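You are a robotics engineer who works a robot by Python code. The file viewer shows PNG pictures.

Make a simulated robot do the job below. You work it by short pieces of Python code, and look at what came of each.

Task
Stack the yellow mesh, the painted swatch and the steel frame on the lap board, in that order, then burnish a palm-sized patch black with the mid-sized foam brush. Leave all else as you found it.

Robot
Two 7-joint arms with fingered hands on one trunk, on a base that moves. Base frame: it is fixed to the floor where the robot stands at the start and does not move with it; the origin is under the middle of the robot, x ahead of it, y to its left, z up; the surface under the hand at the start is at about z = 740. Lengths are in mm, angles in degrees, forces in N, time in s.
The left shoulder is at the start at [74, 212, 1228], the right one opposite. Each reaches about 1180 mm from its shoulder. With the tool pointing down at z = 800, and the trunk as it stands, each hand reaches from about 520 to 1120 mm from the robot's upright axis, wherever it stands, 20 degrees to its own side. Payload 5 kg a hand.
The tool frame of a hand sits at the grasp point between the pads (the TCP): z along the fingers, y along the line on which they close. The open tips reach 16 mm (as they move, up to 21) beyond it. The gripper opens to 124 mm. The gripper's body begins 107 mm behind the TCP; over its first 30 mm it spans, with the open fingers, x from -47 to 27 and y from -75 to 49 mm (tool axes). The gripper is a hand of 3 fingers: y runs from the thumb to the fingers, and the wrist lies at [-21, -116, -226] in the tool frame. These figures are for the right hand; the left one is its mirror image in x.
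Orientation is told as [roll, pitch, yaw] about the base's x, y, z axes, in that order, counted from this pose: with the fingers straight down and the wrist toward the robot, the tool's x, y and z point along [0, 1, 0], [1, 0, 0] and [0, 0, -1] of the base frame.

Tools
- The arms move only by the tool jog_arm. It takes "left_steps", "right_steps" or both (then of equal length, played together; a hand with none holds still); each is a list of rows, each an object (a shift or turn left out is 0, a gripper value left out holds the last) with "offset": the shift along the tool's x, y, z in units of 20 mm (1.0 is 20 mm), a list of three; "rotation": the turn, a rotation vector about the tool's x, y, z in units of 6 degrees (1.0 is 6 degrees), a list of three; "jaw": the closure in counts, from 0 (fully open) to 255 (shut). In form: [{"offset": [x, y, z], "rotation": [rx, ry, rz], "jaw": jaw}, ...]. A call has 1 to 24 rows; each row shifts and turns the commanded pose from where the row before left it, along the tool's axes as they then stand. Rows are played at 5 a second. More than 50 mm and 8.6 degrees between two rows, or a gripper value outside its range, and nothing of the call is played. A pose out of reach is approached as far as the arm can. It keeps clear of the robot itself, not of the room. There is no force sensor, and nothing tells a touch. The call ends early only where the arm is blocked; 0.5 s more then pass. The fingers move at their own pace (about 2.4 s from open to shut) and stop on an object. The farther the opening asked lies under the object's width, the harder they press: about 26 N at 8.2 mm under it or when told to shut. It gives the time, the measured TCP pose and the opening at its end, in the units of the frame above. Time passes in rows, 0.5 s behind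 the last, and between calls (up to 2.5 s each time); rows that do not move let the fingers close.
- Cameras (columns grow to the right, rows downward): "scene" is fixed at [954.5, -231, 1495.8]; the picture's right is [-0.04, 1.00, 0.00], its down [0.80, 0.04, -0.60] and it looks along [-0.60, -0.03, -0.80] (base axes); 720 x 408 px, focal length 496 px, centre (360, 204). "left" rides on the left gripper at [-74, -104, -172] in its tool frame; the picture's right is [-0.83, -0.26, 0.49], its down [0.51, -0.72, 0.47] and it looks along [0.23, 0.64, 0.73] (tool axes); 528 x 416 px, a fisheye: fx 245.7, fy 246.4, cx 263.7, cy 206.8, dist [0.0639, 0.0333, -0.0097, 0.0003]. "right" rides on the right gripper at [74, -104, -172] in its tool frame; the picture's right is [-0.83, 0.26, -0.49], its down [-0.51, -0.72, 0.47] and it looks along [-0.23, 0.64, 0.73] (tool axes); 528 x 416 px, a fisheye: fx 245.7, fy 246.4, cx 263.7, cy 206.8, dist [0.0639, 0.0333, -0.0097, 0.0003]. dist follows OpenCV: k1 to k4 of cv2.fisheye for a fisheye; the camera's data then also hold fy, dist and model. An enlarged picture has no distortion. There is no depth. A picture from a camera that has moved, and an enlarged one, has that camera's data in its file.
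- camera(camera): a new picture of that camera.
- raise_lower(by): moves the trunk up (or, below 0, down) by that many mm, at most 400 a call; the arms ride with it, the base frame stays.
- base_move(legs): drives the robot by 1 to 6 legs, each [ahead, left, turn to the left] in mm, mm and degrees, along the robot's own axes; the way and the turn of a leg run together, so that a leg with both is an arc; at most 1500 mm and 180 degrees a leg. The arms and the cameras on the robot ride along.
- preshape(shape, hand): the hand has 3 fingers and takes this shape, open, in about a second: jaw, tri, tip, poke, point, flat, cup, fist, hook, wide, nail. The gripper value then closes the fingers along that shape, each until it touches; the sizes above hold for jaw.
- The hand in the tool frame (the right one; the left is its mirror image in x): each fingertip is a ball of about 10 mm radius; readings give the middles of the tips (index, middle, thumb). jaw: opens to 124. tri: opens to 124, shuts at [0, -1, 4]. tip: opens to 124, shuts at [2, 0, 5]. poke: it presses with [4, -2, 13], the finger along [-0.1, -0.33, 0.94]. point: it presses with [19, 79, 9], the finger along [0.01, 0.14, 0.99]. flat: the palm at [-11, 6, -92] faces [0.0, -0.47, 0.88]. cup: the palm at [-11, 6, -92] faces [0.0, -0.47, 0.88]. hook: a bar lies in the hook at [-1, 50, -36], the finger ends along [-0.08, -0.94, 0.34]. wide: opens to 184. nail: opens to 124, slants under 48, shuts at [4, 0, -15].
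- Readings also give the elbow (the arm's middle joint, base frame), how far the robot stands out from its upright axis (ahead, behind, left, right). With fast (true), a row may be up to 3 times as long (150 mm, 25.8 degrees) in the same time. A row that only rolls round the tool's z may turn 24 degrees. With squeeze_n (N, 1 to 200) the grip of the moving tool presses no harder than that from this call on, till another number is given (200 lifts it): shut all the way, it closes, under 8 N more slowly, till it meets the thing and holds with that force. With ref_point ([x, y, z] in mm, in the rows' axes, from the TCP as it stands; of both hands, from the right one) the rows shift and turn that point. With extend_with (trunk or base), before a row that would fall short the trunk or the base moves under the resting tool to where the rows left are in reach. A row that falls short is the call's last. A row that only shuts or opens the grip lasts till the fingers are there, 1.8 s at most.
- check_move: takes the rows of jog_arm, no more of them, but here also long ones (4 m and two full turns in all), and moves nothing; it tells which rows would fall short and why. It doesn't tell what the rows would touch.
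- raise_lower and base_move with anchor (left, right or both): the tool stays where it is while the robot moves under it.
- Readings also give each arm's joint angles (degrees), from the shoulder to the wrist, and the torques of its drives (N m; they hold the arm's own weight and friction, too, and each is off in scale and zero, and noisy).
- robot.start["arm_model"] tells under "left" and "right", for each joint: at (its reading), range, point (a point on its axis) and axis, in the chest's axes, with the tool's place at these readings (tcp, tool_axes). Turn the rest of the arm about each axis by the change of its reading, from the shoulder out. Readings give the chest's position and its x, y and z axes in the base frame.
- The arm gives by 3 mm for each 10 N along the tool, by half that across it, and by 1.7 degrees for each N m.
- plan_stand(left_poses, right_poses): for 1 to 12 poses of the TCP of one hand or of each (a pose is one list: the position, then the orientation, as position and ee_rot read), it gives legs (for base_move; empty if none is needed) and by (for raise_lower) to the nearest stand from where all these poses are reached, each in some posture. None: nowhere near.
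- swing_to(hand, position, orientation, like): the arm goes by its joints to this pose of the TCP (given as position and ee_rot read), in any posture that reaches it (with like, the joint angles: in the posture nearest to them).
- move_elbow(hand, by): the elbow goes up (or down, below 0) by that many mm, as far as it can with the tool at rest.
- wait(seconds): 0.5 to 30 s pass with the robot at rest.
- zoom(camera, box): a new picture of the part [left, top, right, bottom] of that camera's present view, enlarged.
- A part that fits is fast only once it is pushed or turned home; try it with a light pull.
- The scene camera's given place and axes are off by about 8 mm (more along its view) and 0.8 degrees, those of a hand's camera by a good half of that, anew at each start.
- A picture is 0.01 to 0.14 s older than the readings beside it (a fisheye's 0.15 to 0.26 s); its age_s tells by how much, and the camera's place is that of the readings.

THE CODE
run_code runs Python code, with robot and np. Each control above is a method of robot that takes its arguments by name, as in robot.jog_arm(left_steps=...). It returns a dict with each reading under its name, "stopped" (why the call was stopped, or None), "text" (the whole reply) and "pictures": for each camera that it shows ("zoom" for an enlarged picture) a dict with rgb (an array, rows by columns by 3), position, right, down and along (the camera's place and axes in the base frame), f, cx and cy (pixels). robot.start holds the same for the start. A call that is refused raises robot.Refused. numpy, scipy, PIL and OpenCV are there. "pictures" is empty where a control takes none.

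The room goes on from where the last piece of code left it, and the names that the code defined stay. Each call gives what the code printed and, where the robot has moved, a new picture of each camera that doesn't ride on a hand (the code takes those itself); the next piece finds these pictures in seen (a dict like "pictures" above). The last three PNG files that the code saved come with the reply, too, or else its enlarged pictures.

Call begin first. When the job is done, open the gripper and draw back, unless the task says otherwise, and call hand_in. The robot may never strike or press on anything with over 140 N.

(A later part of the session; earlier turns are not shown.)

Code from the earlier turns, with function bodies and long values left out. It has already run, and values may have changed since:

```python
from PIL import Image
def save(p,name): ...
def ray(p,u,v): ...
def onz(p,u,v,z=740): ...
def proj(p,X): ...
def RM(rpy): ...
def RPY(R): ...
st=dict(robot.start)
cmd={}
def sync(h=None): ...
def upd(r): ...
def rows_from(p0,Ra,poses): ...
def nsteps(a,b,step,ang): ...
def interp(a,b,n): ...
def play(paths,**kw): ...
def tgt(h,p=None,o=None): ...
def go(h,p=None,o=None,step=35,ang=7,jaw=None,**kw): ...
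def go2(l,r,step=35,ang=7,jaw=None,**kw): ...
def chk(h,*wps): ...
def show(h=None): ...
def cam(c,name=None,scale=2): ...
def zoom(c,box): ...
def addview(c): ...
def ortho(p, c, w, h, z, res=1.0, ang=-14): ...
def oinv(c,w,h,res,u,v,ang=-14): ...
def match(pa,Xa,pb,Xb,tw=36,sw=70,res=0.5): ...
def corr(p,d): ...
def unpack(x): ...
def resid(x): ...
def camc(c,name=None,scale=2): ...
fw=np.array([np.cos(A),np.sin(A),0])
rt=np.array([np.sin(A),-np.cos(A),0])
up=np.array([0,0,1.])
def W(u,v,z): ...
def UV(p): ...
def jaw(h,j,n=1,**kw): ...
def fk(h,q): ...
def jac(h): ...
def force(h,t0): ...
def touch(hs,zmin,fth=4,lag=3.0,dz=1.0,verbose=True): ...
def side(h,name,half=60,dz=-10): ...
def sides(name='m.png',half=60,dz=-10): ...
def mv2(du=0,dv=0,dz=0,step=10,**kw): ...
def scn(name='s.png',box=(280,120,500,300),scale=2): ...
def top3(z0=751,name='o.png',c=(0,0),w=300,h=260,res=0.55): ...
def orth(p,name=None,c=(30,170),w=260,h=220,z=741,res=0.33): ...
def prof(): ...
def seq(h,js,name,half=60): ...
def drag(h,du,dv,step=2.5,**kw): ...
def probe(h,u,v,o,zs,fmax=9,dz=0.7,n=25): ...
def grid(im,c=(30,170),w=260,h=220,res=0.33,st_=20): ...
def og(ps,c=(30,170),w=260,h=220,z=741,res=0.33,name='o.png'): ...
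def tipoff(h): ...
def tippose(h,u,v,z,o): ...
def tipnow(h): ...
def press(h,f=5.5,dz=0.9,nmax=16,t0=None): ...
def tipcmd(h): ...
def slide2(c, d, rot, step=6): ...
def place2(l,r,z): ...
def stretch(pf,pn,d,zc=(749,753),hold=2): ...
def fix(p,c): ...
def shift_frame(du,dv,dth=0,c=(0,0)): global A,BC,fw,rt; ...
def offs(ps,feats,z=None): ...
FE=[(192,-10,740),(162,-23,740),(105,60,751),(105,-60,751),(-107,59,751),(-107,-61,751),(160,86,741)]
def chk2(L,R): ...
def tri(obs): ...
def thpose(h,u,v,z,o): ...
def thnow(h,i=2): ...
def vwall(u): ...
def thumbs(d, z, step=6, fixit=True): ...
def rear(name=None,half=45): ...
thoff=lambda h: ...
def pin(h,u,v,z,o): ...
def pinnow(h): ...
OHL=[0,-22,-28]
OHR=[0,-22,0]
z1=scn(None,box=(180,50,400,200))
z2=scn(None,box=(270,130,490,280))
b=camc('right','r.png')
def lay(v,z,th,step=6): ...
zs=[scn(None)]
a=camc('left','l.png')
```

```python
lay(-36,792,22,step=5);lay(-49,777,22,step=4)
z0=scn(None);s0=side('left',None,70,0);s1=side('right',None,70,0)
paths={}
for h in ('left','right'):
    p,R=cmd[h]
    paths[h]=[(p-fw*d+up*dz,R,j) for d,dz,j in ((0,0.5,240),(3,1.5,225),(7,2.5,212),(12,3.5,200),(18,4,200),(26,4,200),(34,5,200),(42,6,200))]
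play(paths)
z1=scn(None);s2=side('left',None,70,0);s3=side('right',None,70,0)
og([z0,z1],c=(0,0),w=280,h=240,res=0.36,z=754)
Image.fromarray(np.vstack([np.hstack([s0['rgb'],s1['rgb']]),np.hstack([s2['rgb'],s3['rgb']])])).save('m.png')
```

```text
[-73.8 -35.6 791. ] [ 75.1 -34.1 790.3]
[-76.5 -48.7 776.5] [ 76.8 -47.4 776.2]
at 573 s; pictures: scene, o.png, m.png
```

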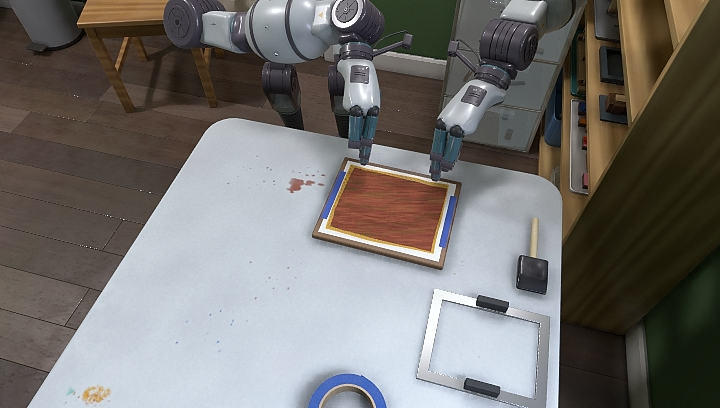

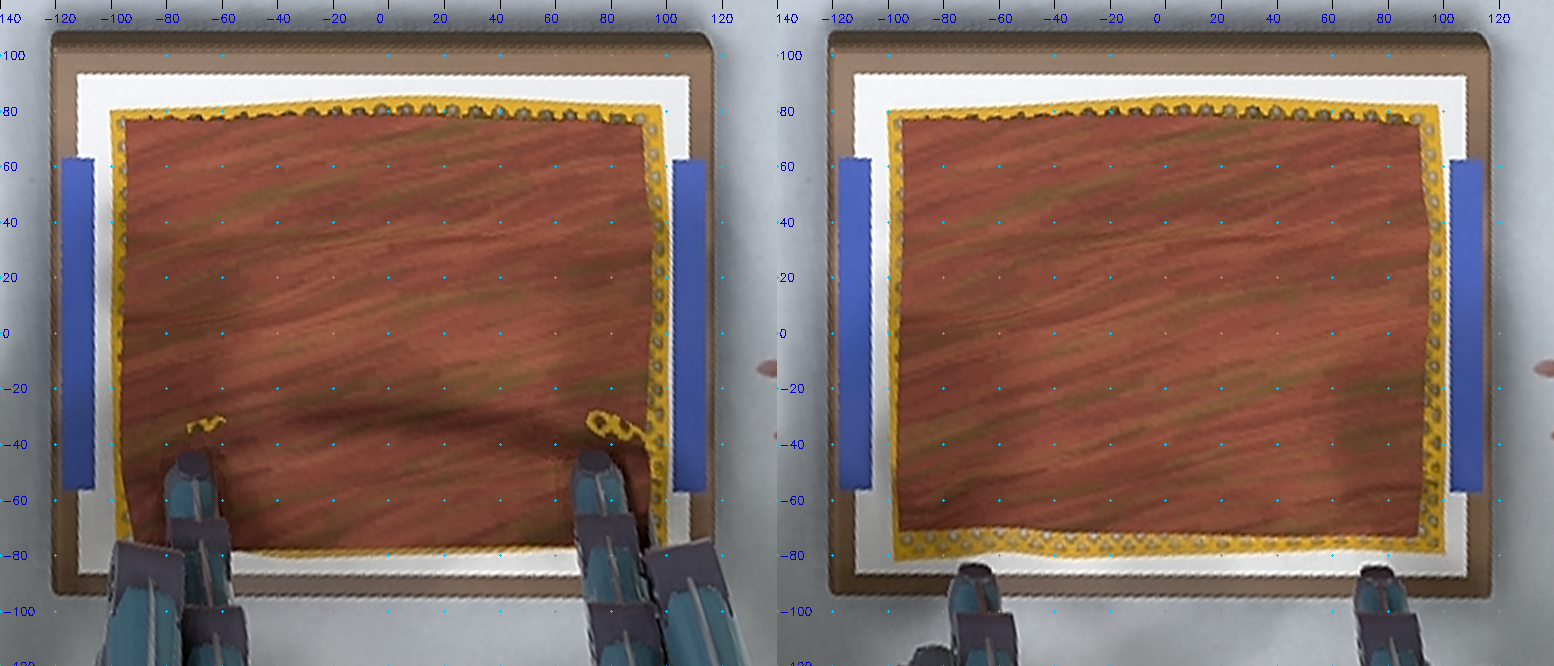

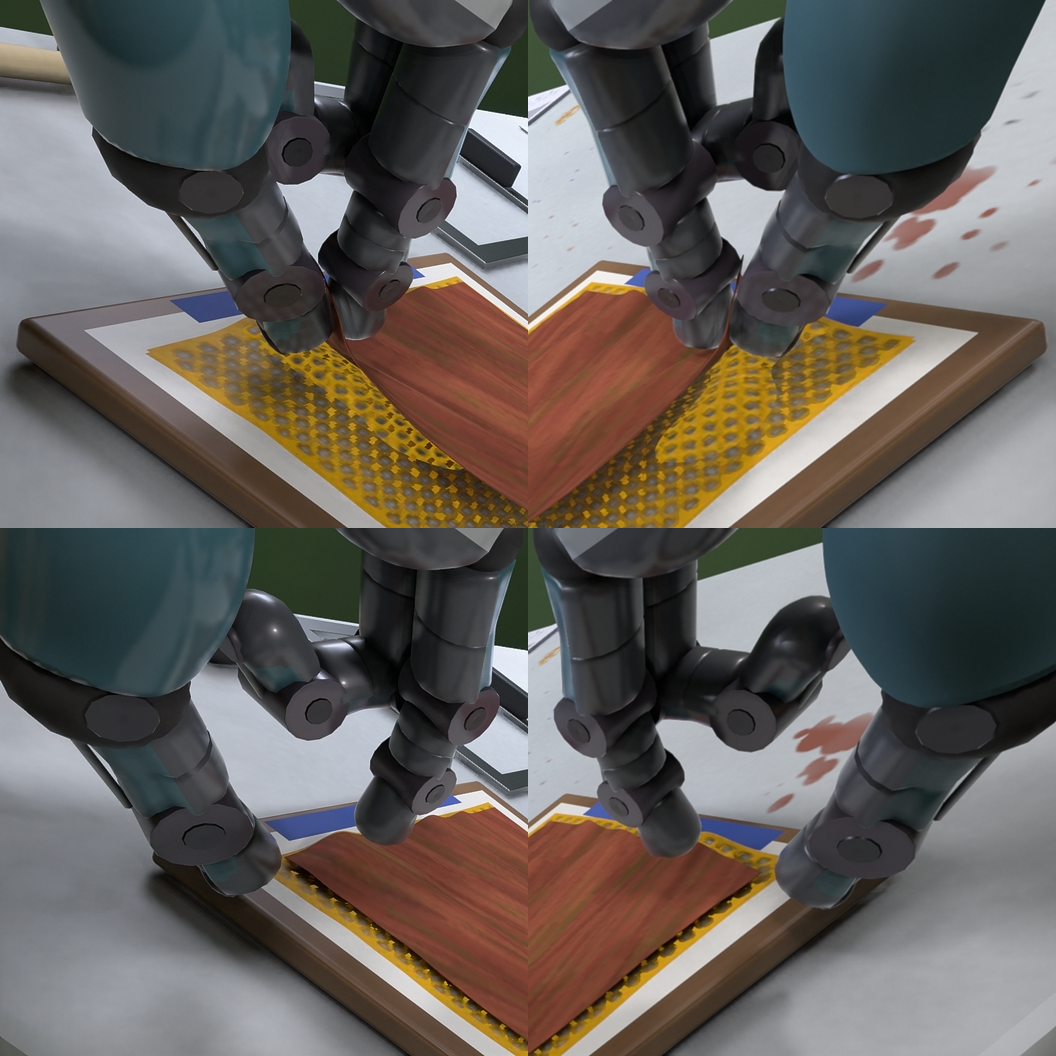

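```python
mv2(dz=60,step=15)
play({h:[(cmd[h][0],cmd[h][1],0)] for h in('left','right')},squeeze_n=200)
go2((W(-20,-130,900),[0,-10,-14]),(W(290,-80,900),[0,-10,0]),step=25)
upd(robot.preshape(shape='wide',hand='left'));upd(robot.preshape(shape='jaw',hand='right'));show()
upd(robot.move_elbow(hand='left',by=-100));show('left')
r=upd(robot.base_move(legs=[[200,110,0]]));sync();print(st['robot x, y, heading'],st['stands out']);show()
```

```text
left pos [272.5, -155.0, 901.5] rot [-0.1, -10.3, -14.0] cmd [ 270.2 -154.7  900. ] [  0. -10. -14.] w 183.8 
   q [67.5, 69.2, -48.4, 122.6, 43.8, -54.1, 41.6] elb [-203.3, 201.5, 1091.4] tips [[-7.9, 101.2, -19.1], [15.9, 101.3, -18.7], [-0.2, -103.0, -19.8]]
right pos [244.3, -468.0, 895.8] rot [-0.3, -10.0, -0.3] cmd [ 243.7 -467.6  900. ] [  0. -10.  -0.] w 109.0 
   q [58.8, 21.1, -42.6, 126.2, 3.4, -100.4, 47.3] elb [-84.2, -812.3, 848.7] tips [[6.9, 71.4, 3.5], [-15.3, 62.7, 5.9], [0.2, -71.3, 1.5]]
left pos [272.5, -155.2, 901.3] rot [-0.4, -10.2, -14.0] cmd [ 270.2 -154.7  900. ] [  0. -10. -14.] w 183.8 
   q [49.7, 58.4, -23.8, 122.5, 43.6, -63.8, 29.6] elb [-216.4, 161.7, 996.3] tips [[-7.9, 101.2, -19.1], [15.9, 101.3, -18.7], [-0.2, -103.0, -19.8]]
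STOPPED: stopped in leg 1: the robot was blocked (the scanner: something stands in an arm's way); the commanded pose is now the measured one
[-262.5, -368.6, 0.2] [805.0, 263.0, 709.0, 450.0]
left pos [425.5, -69.4, 901.2] rot [0.0, -10.1, -13.9] cmd [425.5 -69.4 901.2] [  0.  -10.1 -13.9] w 183.8 
   q [50.0, 58.4, -24.2, 122.6, 43.3, -64.2, 29.6] elb [-61.9, 244.8, 996.4] tips [[-7.9, 101.2, -19.1], [15.9, 101.3, -18.7], [-0.2, -103.0, -19.8]]
right pos [396.3, -382.8, 898.2] rot [-0.3, -10.0, -0.3] cmd [ 396.3 -382.8  898.2] [ -0.3 -10.   -0.3] w 113.7 
   q [58.8, 21.1, -42.6, 126.2, 3.3, -100.4, 47.3] elb [70.5, -722.4, 852.9] tips [[6.9, 71.4, 3.5], [-15.0, 71.9, 4.8], [0.2, -71.3, 1.5]]
at 592 s; pictures: scene
```

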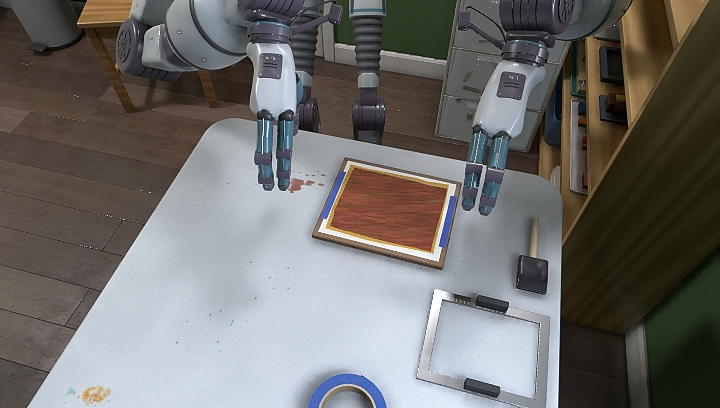

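```python
upd(robot.move_elbow(hand='left',by=-150));show('left');print(st['stands out'])
def elb(): 
    print('L elbow',st['left_elbow'],'out y',round(st['robot x, y, heading'][1]+st['stands out'][2]),'R elbow',st['right_elbow'])
go('right',W(230,-20,900),[0,0,10])
fv=[]
for p,o in [(W(-120,60,860),[0,0,-14]),(W(-270,200,860),[0,0,-14]),(W(-260,230,870),[0,0,-50])]:
    print(chk('left',(p,o)).split('\n')[0])
    go('left',p,o,step=25);elb();upd(robot.wait(seconds=0.5));fv.append(camc('left'))
    if len(fv)==1: offs(fv,FE[:6])
z=scn(None,box=(400,200,580,408))
Image.fromarray(np.hstack([v['rgb'] for v in fv])).save('m.png')
og([z]+fv[1:],c=(-215,150),w=260,h=340,res=0.48,z=744)
```

```text
left pos [425.6, -69.9, 901.0] rot [-0.3, -10.2, -13.9] cmd [425.5 -69.4 901.2] [  0.  -10.1 -13.9] w 183.8 
   q [41.8, 33.0, -1.2, 122.6, 36.8, -82.2, 7.3] elb [-58.9, 105.5, 844.4] tips [[-7.9, 101.2, -19.1], [15.9, 101.3, -18.7], [-0.2, -103.0, -19.8]]
[805.0, 263.0, 560.0, 450.0]
every row is in reach
L elbow [16.1, 77.0, 857.0] out y 160 R elbow [39.4, -776.5, 854.5]
(105, 60, 751) 0.97 [-1.6  1.1]
every row is in reach
L elbow [127.3, 66.9, 938.3] out y 149 R elbow [39.4, -776.5, 854.5]
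every row is in reach
L elbow [186.6, 45.7, 1007.0] out y 180 R elbow [39.4, -776.5, 854.5]
at 605 s; pictures: scene, m.png, o.png
```

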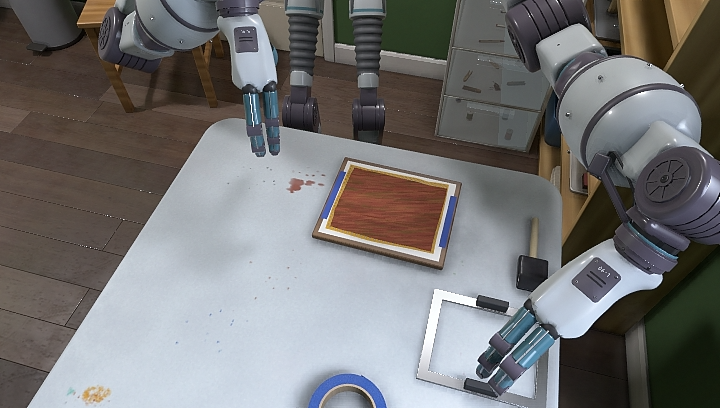

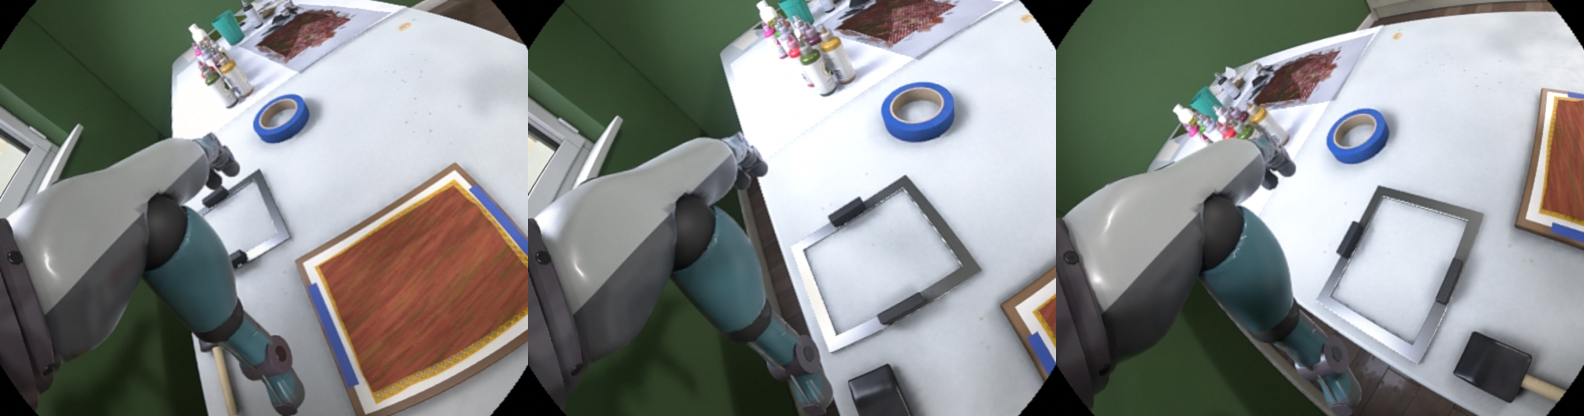

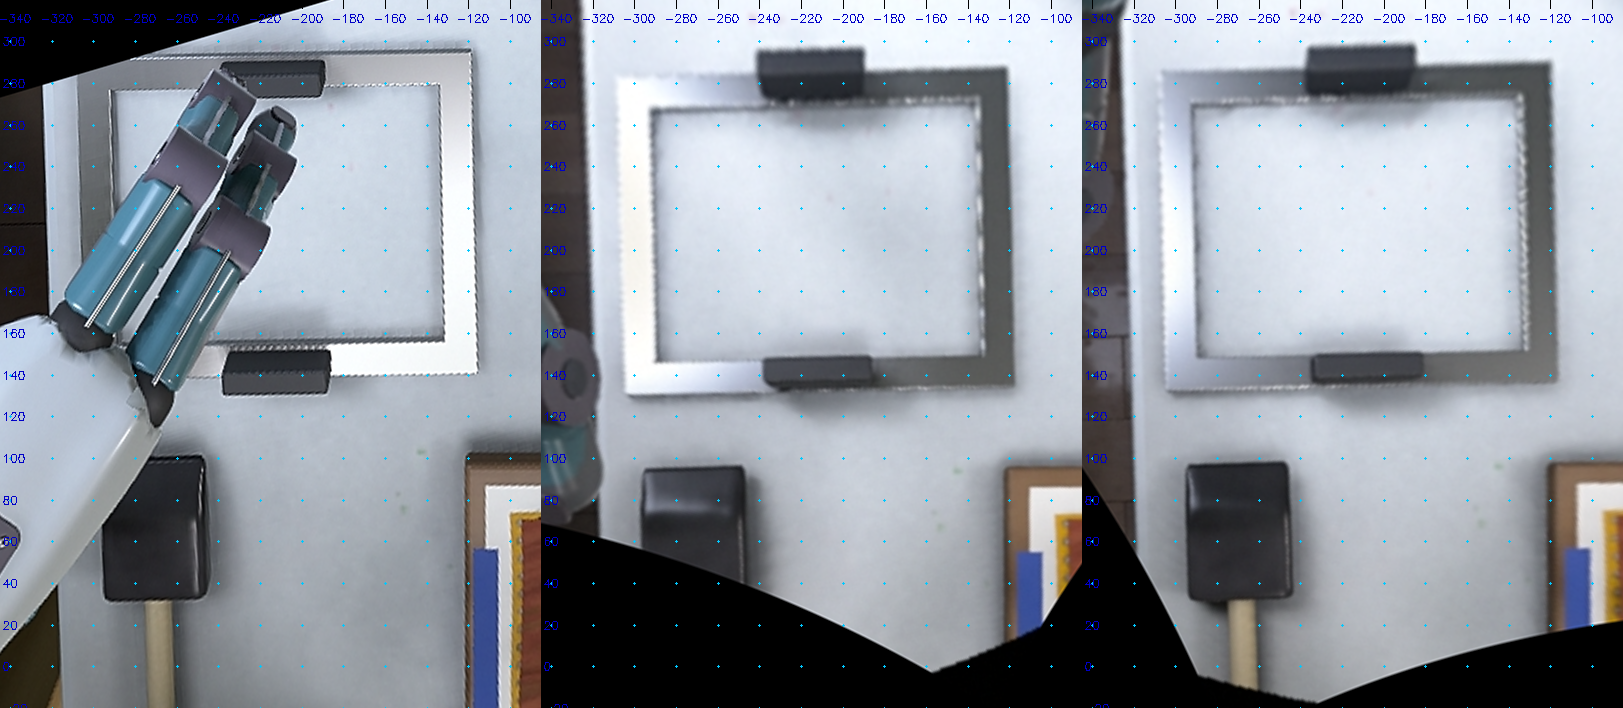

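```python
OF=[0,0,-12.6]
go('left',W(-212,211,830),OF,step=20);elb()
for j in (10,20,30,40,50,60,15):
    jaw('left',j);print(j,st['left_width'],st['left_fingertips'])
upd(robot.wait(seconds=0.5));a=camc('left','l.png')
c=proj(a,W(-212,142,752))[0];z1=zoom('left',[c[0]-45,c[1]-45,c[0]+45,c[1]+45])
z=scn('s.png',box=(440,270,560,408),scale=1.5)
Image.fromarray(z1['rgb']).save('z.png')
```

```text
L elbow [120.7, 43.2, 916.9] out y 120 R elbow [39.4, -776.5, 854.5]
10 176.8 [[-8.2, 96.0, -15.1], [15.7, 97.2, -14.7], [0.5, -97.0, -15.6]]
20 171.3 [[-8.1, 89.2, -9.8], [15.8, 93.1, -10.7], [0.4, -89.0, -9.8]]
30 161.3 [[-8.1, 90.2, -7.7], [16.6, 91.6, -8.1], [-0.6, -91.3, -8.2]]
40 154.8 [[-8.3, 85.6, -5.7], [16.8, 86.8, -4.9], [0.0, -86.0, -6.9]]
50 148.2 [[-8.2, 82.1, -3.2], [15.3, 83.6, -1.6], [0.2, -81.0, -2.6]]
60 139.2 [[-9.3, 79.7, -1.2], [16.4, 79.7, -1.0], [0.1, -79.9, -2.0]]
15 171.7 [[-9.0, 96.5, -12.9], [15.9, 95.8, -13.0], [0.0, -97.1, -15.3]]
at 618 s; pictures: scene, l.png, s.png, z.png
```

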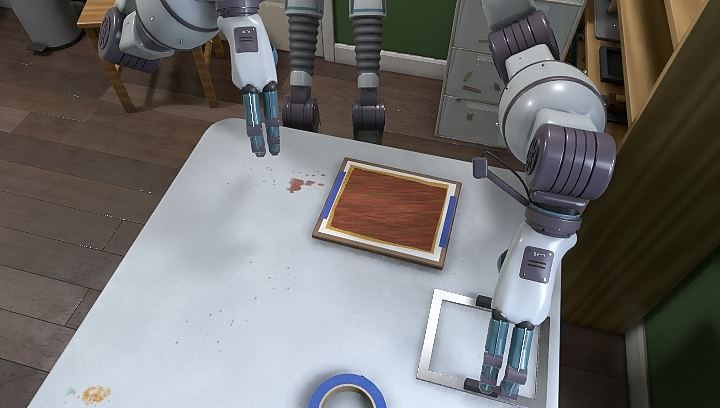

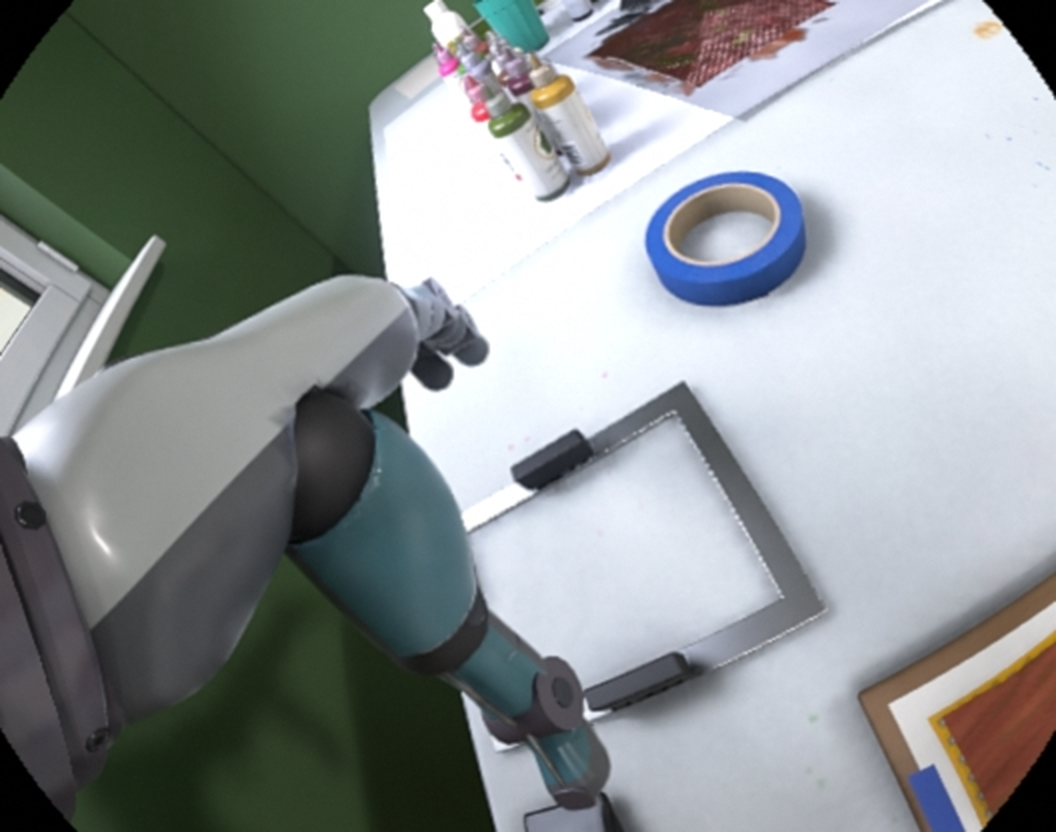

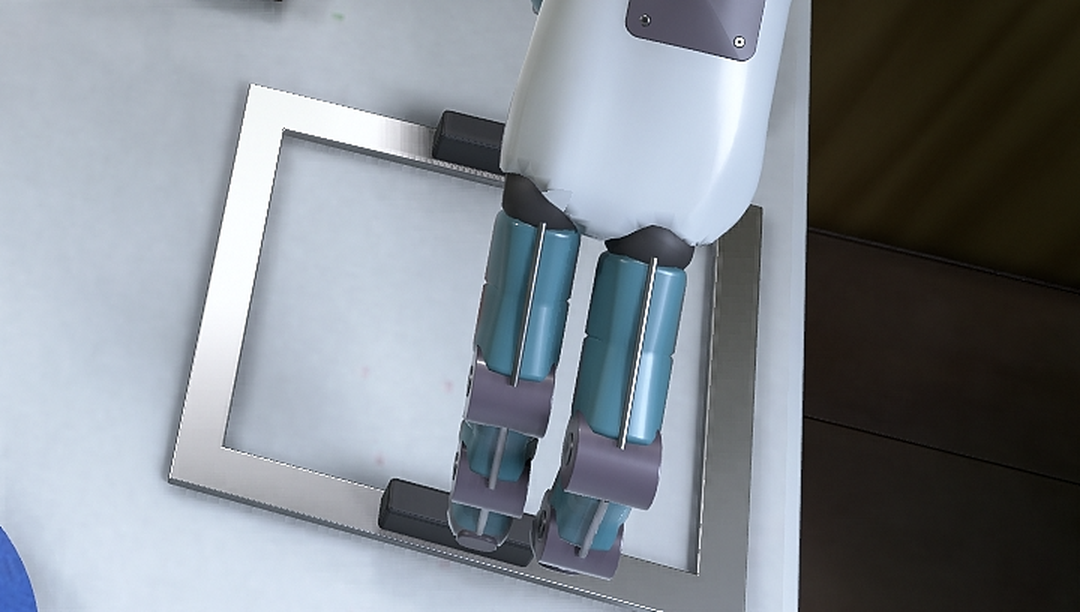

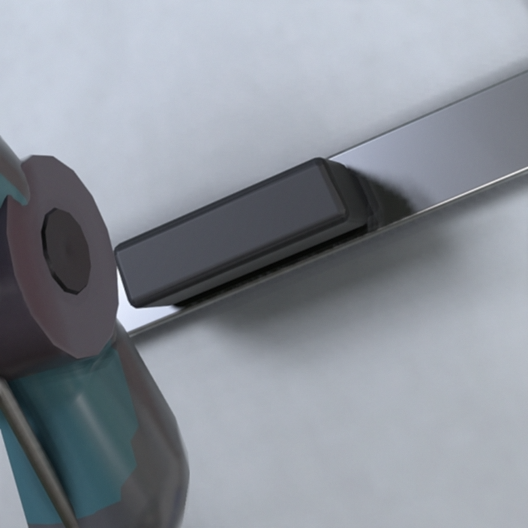

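```python
go('left',W(-210.5,210,775),OF,step=12)
e=UV(st['left_position'])-np.array([-210.5,210,775]);print(e)
go('left',W(-210.5-e[0],210.5-e[1],751.5-e[2]),OF,step=5);print(UV(st['left_position']),st['left_ee_rot'])
a=camc('left','l.png')
t0=np.array(st['left_joint torques'])
play({'left':[(cmd['left'][0],cmd['left'][1],j) for j in (30,45,60,80,100,100,100)]},squeeze_n=20)
show('left');print(force('left',t0))
z=scn('s.png',box=(440,270,560,408),scale=1.5)
a=camc('left','l2.png')
```

```text
[-2.2 -0.1 -1.2]
[-209.2  210.3  750.9] [0.2, 0.2, -12.6]
left pos [646.0, -52.8, 755.4] rot [0.3, -0.4, -12.6] cmd [646.3 -54.4 752.7] [  0.    0.  -12.6] w 107.3 
   q [65.0, 23.7, -16.0, 73.6, 32.5, -67.9, -5.4] elb [104.4, 30.9, 892.4] tips [[-7.9, 62.3, 5.4], [15.1, 61.3, 3.7], [0.5, -61.6, 4.6]]
[-2.1  0.   6.5]
at 628 s; pictures: scene, l.png, s.png, l2.png
```

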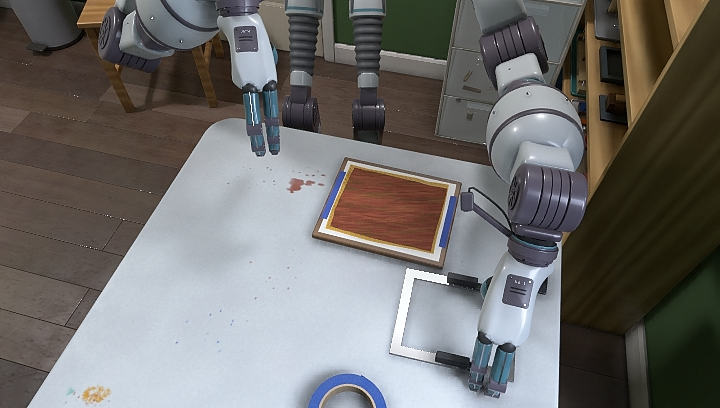

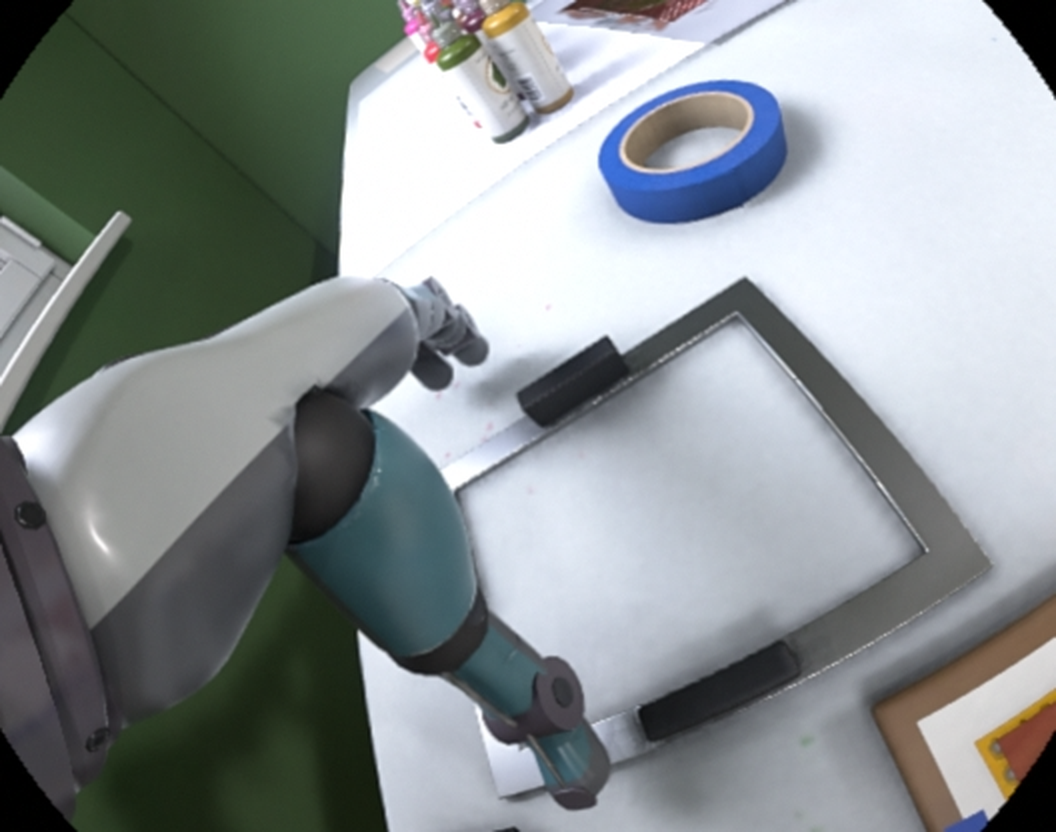

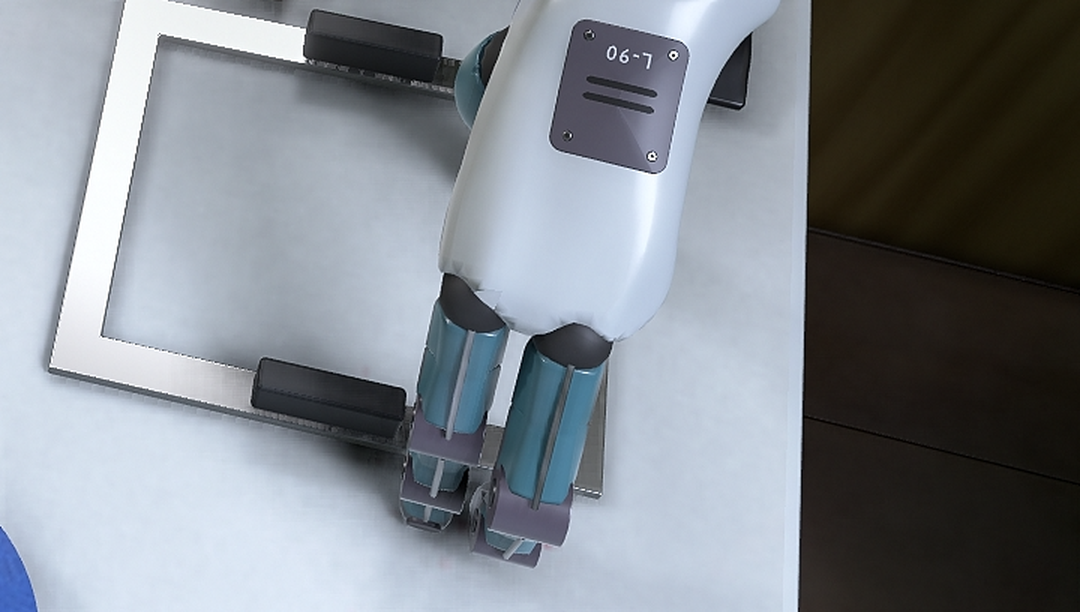

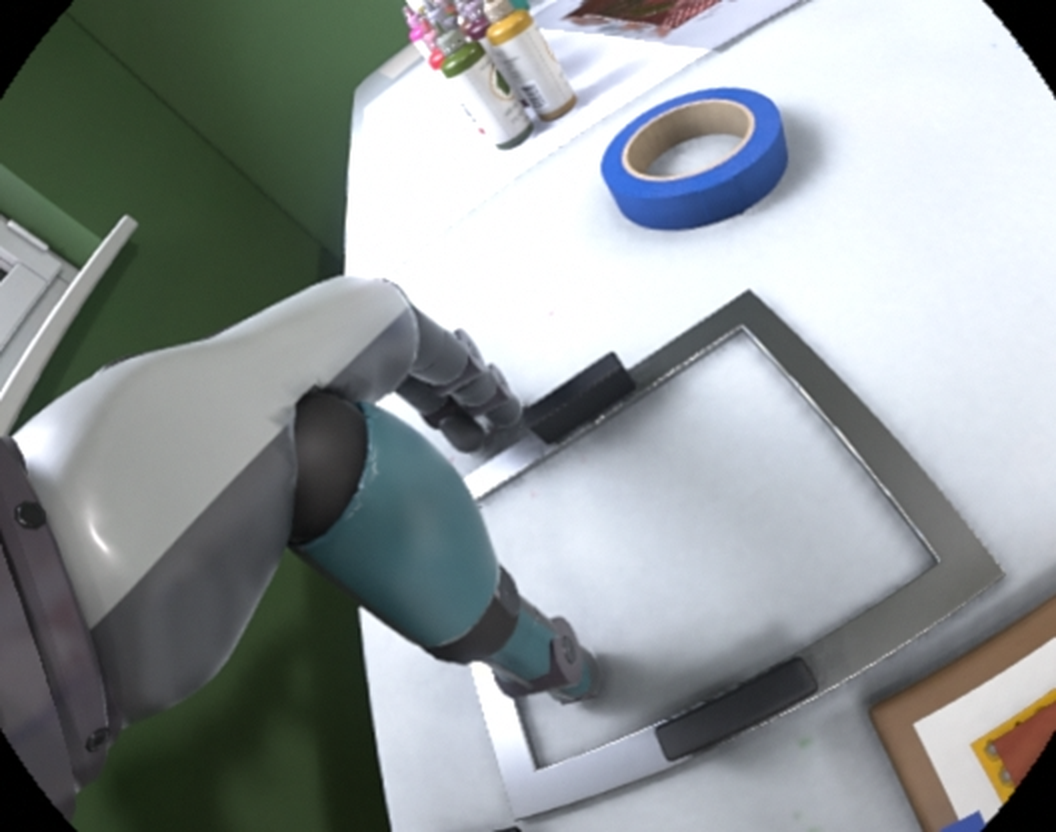

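```python
go('left',cmd['left'][0]+25*up,step=5)
go('left',W(-230,200,850),OF,step=15,jaw=15);jaw('left',15)
upd(robot.wait(seconds=1));a=camc('left','l.png');elb()
z=scn('s.png',box=(300,140,600,408),scale=1.5)
og([z,a],c=(-165,130),w=330,h=340,res=0.42,z=744)
```

```text
L elbow [118.6, 53.7, 921.9] out y 133 R elbow [39.4, -776.5, 854.5]
at 635 s; pictures: scene, l.png, s.png, o.png
```

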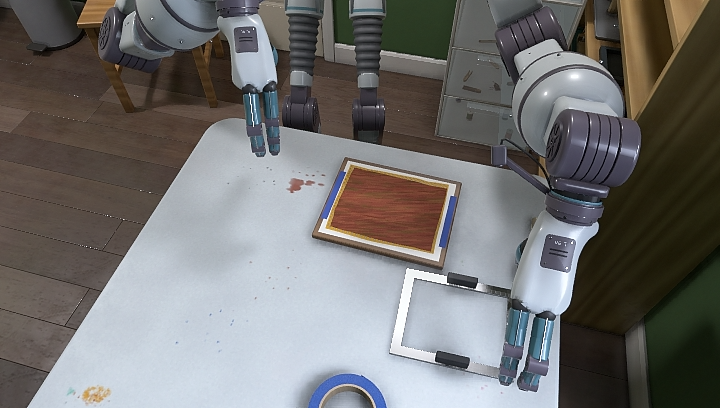

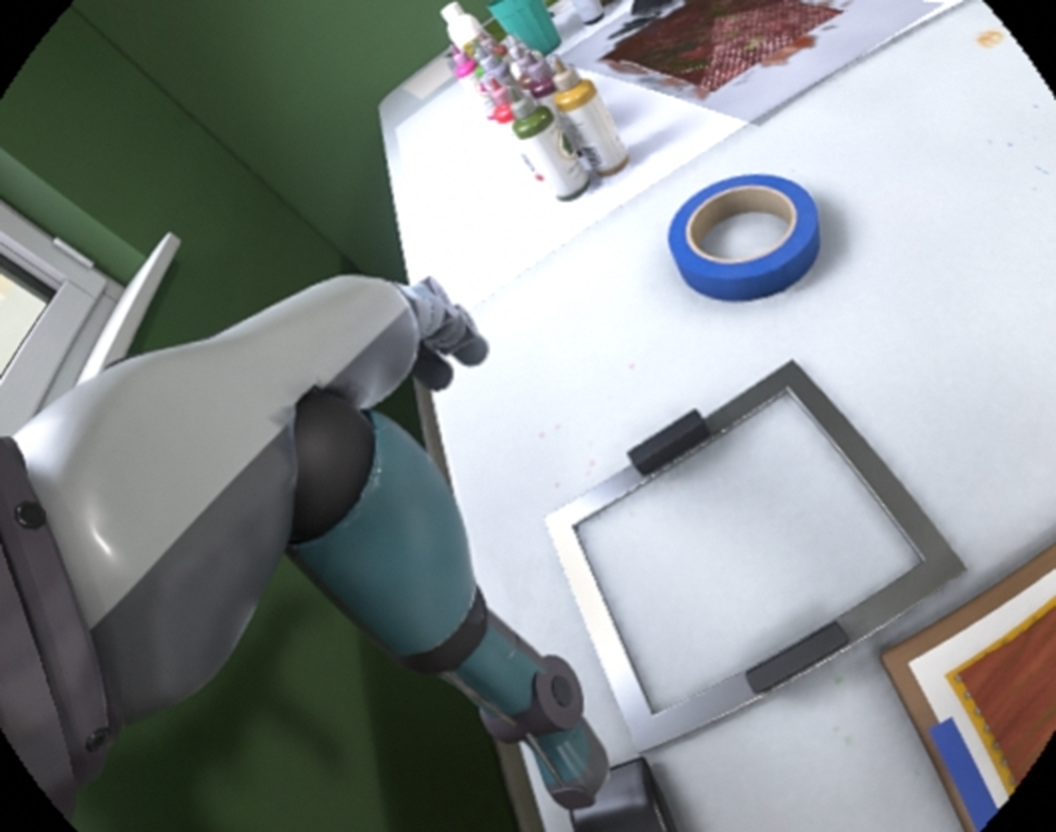

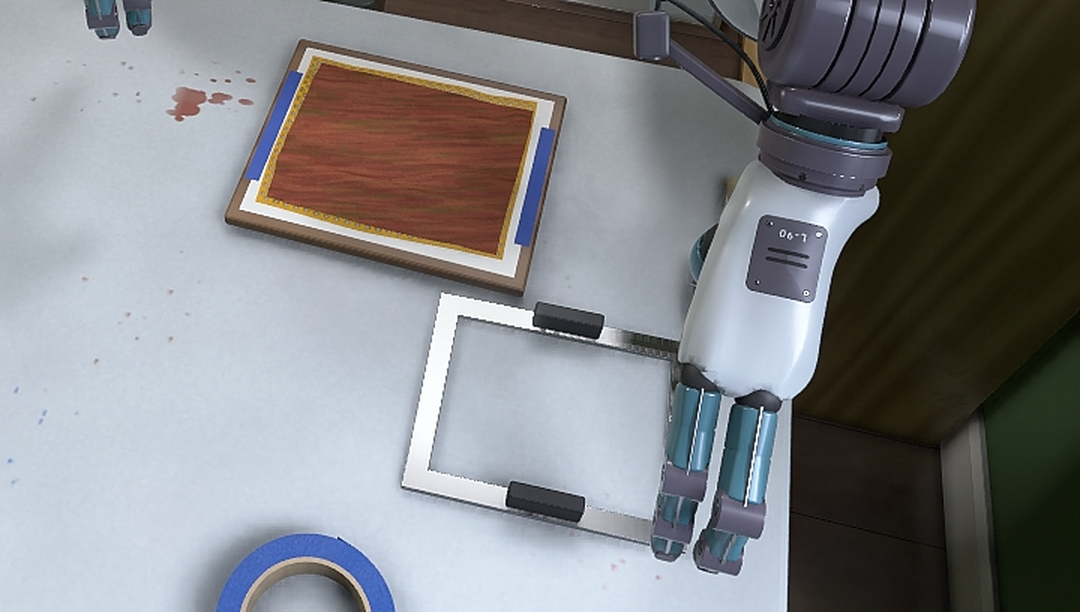

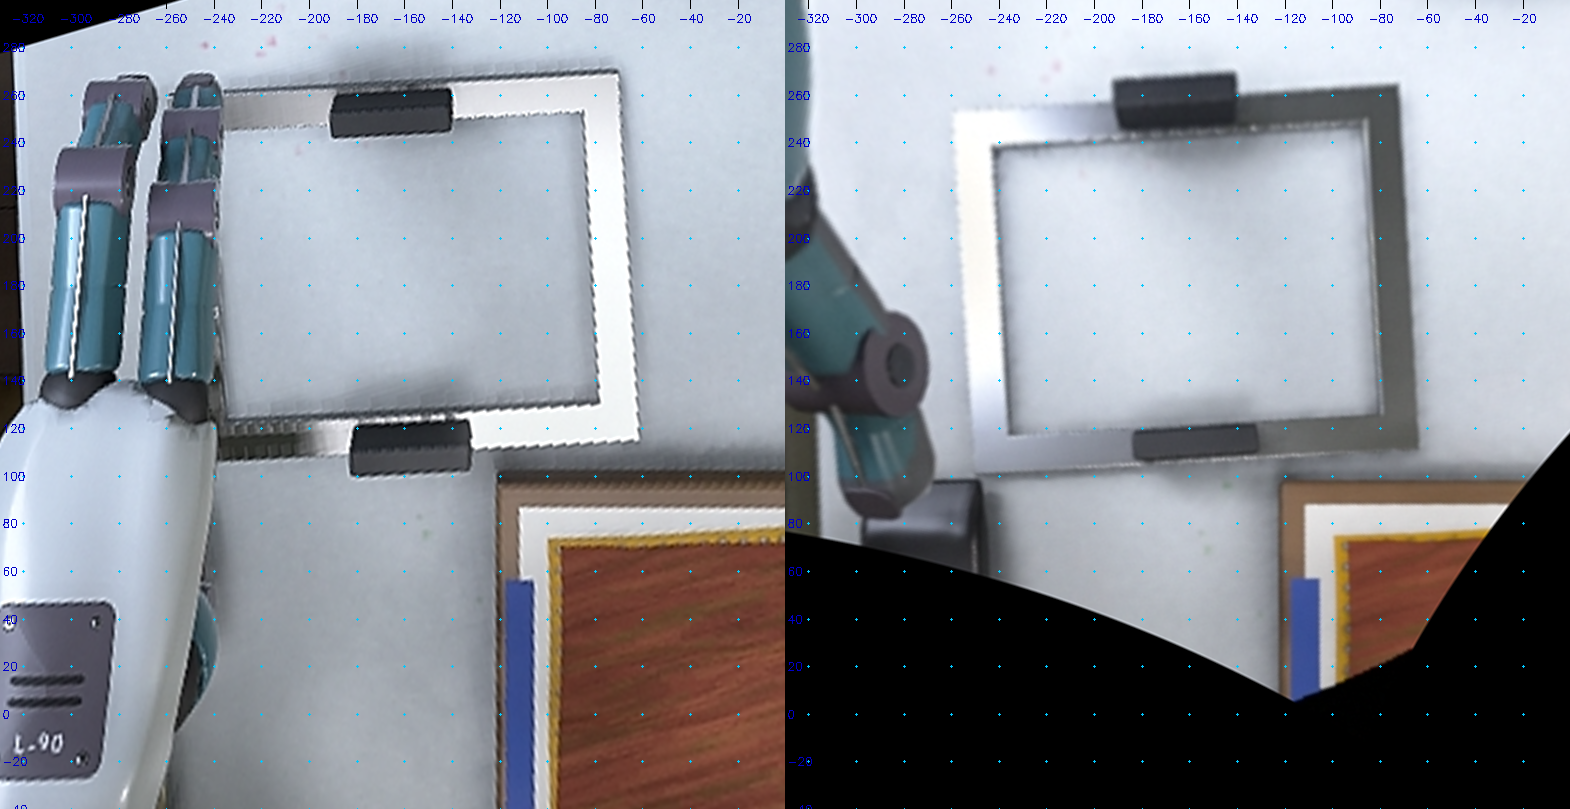

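```python
OF=[0,0,-10.7]
go('left',W(-159.3,182.6,800),OF,step=15);go('left',W(-159.3,182.6,772),OF,step=8)
e=UV(st['left_position'])-np.array([-159.3,182.6,772]);print(e)
a0=camc('left')
go('left',W(-159.3-e[0],182.6-e[1],752-e[2]),OF,step=5);print(UV(st['left_position']),st['left_ee_rot'])
upd(robot.wait(seconds=0.5))
a=camc('left','l.png');z=scn('s.png',box=(380,250,540,400),scale=1.5)
og([a0,a],c=(-160,180),w=260,h=240,res=0.4,z=744)
```

```text
[-2.3  0.   0.2]
[-157.3  183.4  751.2] [0.1, 0.3, -10.5]
at 643 s; pictures: scene, l.png, s.png, o.png
```

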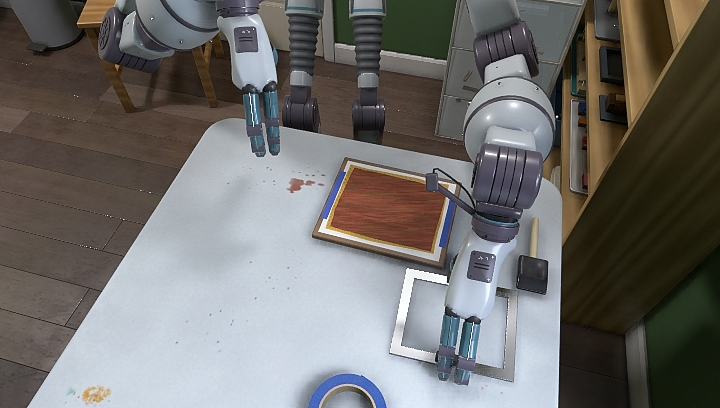

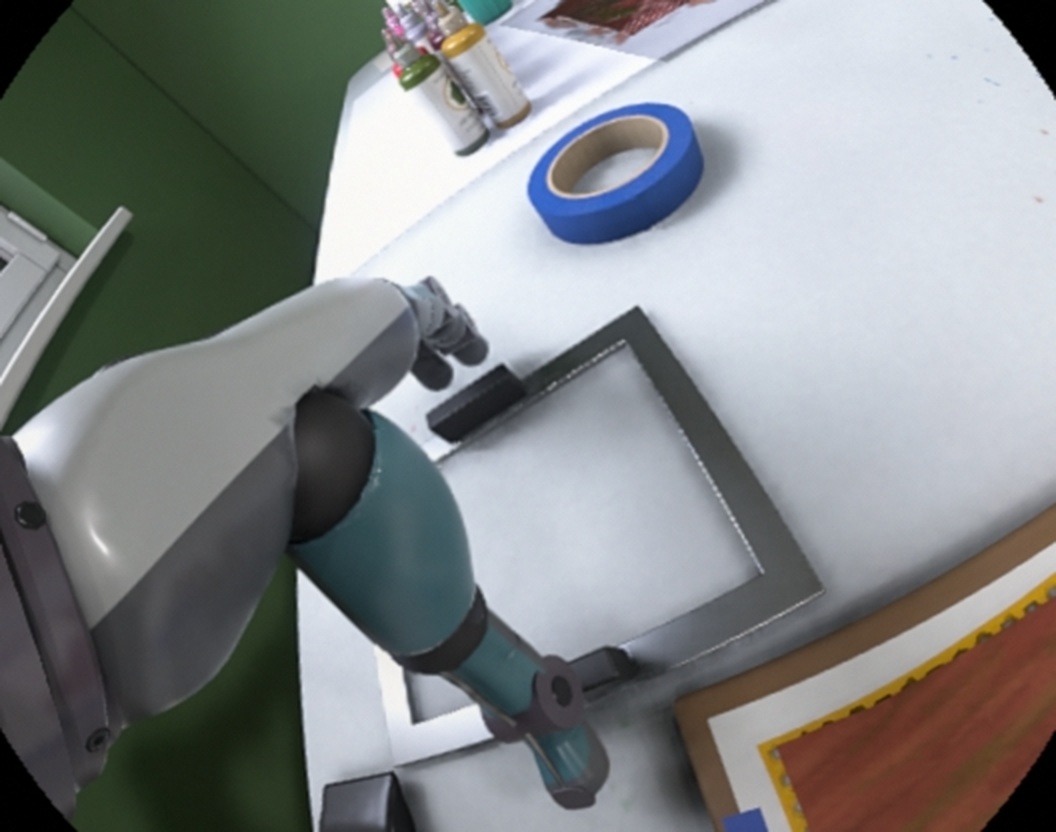

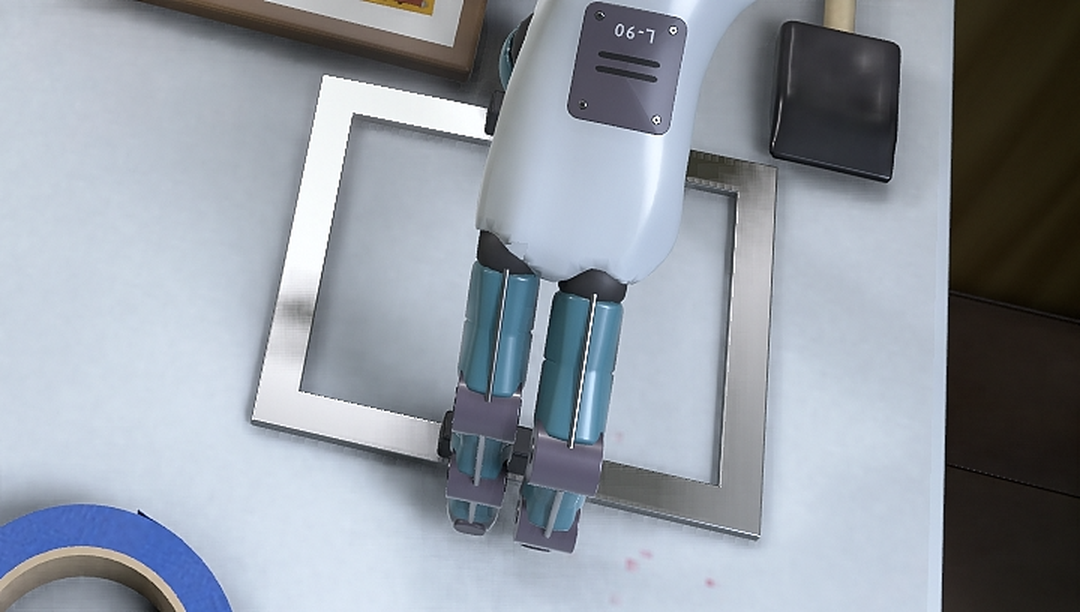

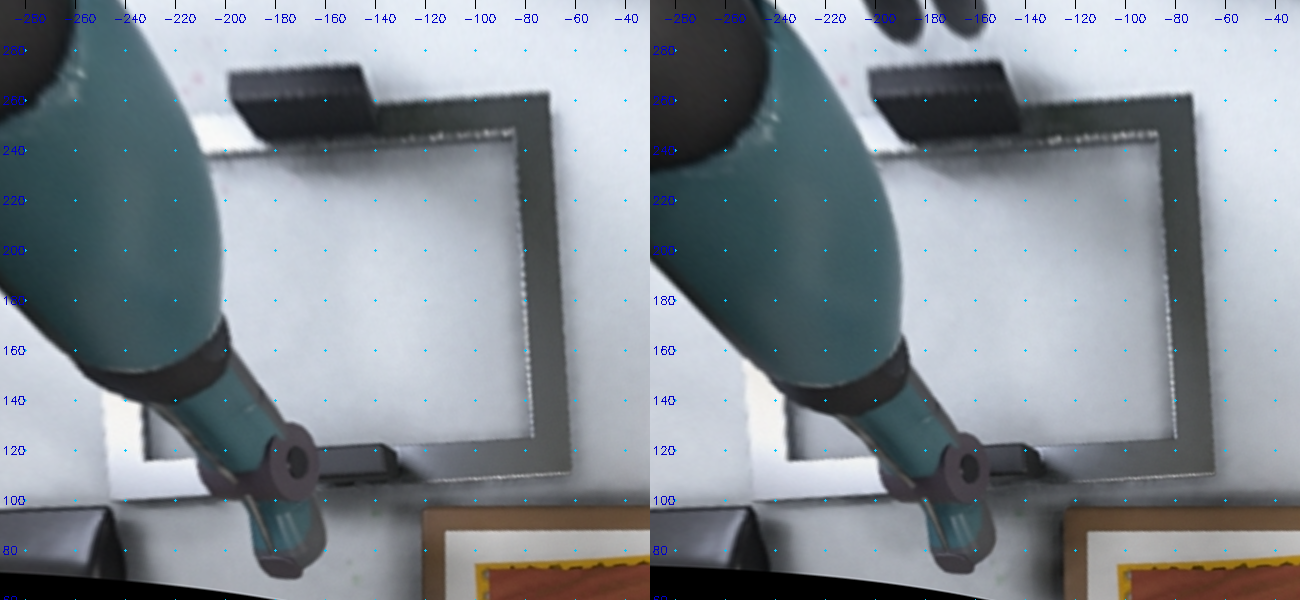

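```python
go('left',cmd['left'][0]-1.5*rt-1.0*fw-0.7*up)
t0=np.array(st['left_joint torques'])
play({'left':[(cmd['left'][0],cmd['left'][1],j) for j in (28,40,52,66,80,80,80)]},squeeze_n=20)
show('left');print(force('left',t0))
if st['left_width']>140:
    go('left',cmd['left'][0]+30*up,step=4);show('left');print(force('left',t0))
z=scn('s.png',box=(380,240,540,400),scale=1.5)
a=camc('left','l.png')
```

```text
left pos [606.2, -94.1, 751.9] rot [0.0, 0.0, -10.5] cmd [606.  -95.7 751.1] [  0.    0.  -10.7] w 149.4 
   q [60.0, 23.1, -16.7, 83.2, 28.2, -71.3, 2.4] elb [74.2, 25.3, 872.7] tips [[-9.6, 83.1, -4.1], [15.4, 83.3, -3.2], [0.0, -83.5, -5.0]]
[ 2.6 -0.1  1.9]
left pos [606.3, -94.6, 779.3] rot [0.1, 0.2, -10.4] cmd [606.  -95.7 781.1] [  0.    0.  -10.7] w 149.4 
   q [61.2, 23.6, -16.5, 85.2, 28.6, -74.4, 3.1] elb [80.4, 32.1, 874.6] tips [[-9.7, 83.6, -2.5], [14.9, 82.0, -3.2], [-0.6, -84.8, -5.0]]
[-3.6  0.  -2.4]
at 651 s; pictures: scene, s.png, l.png
```

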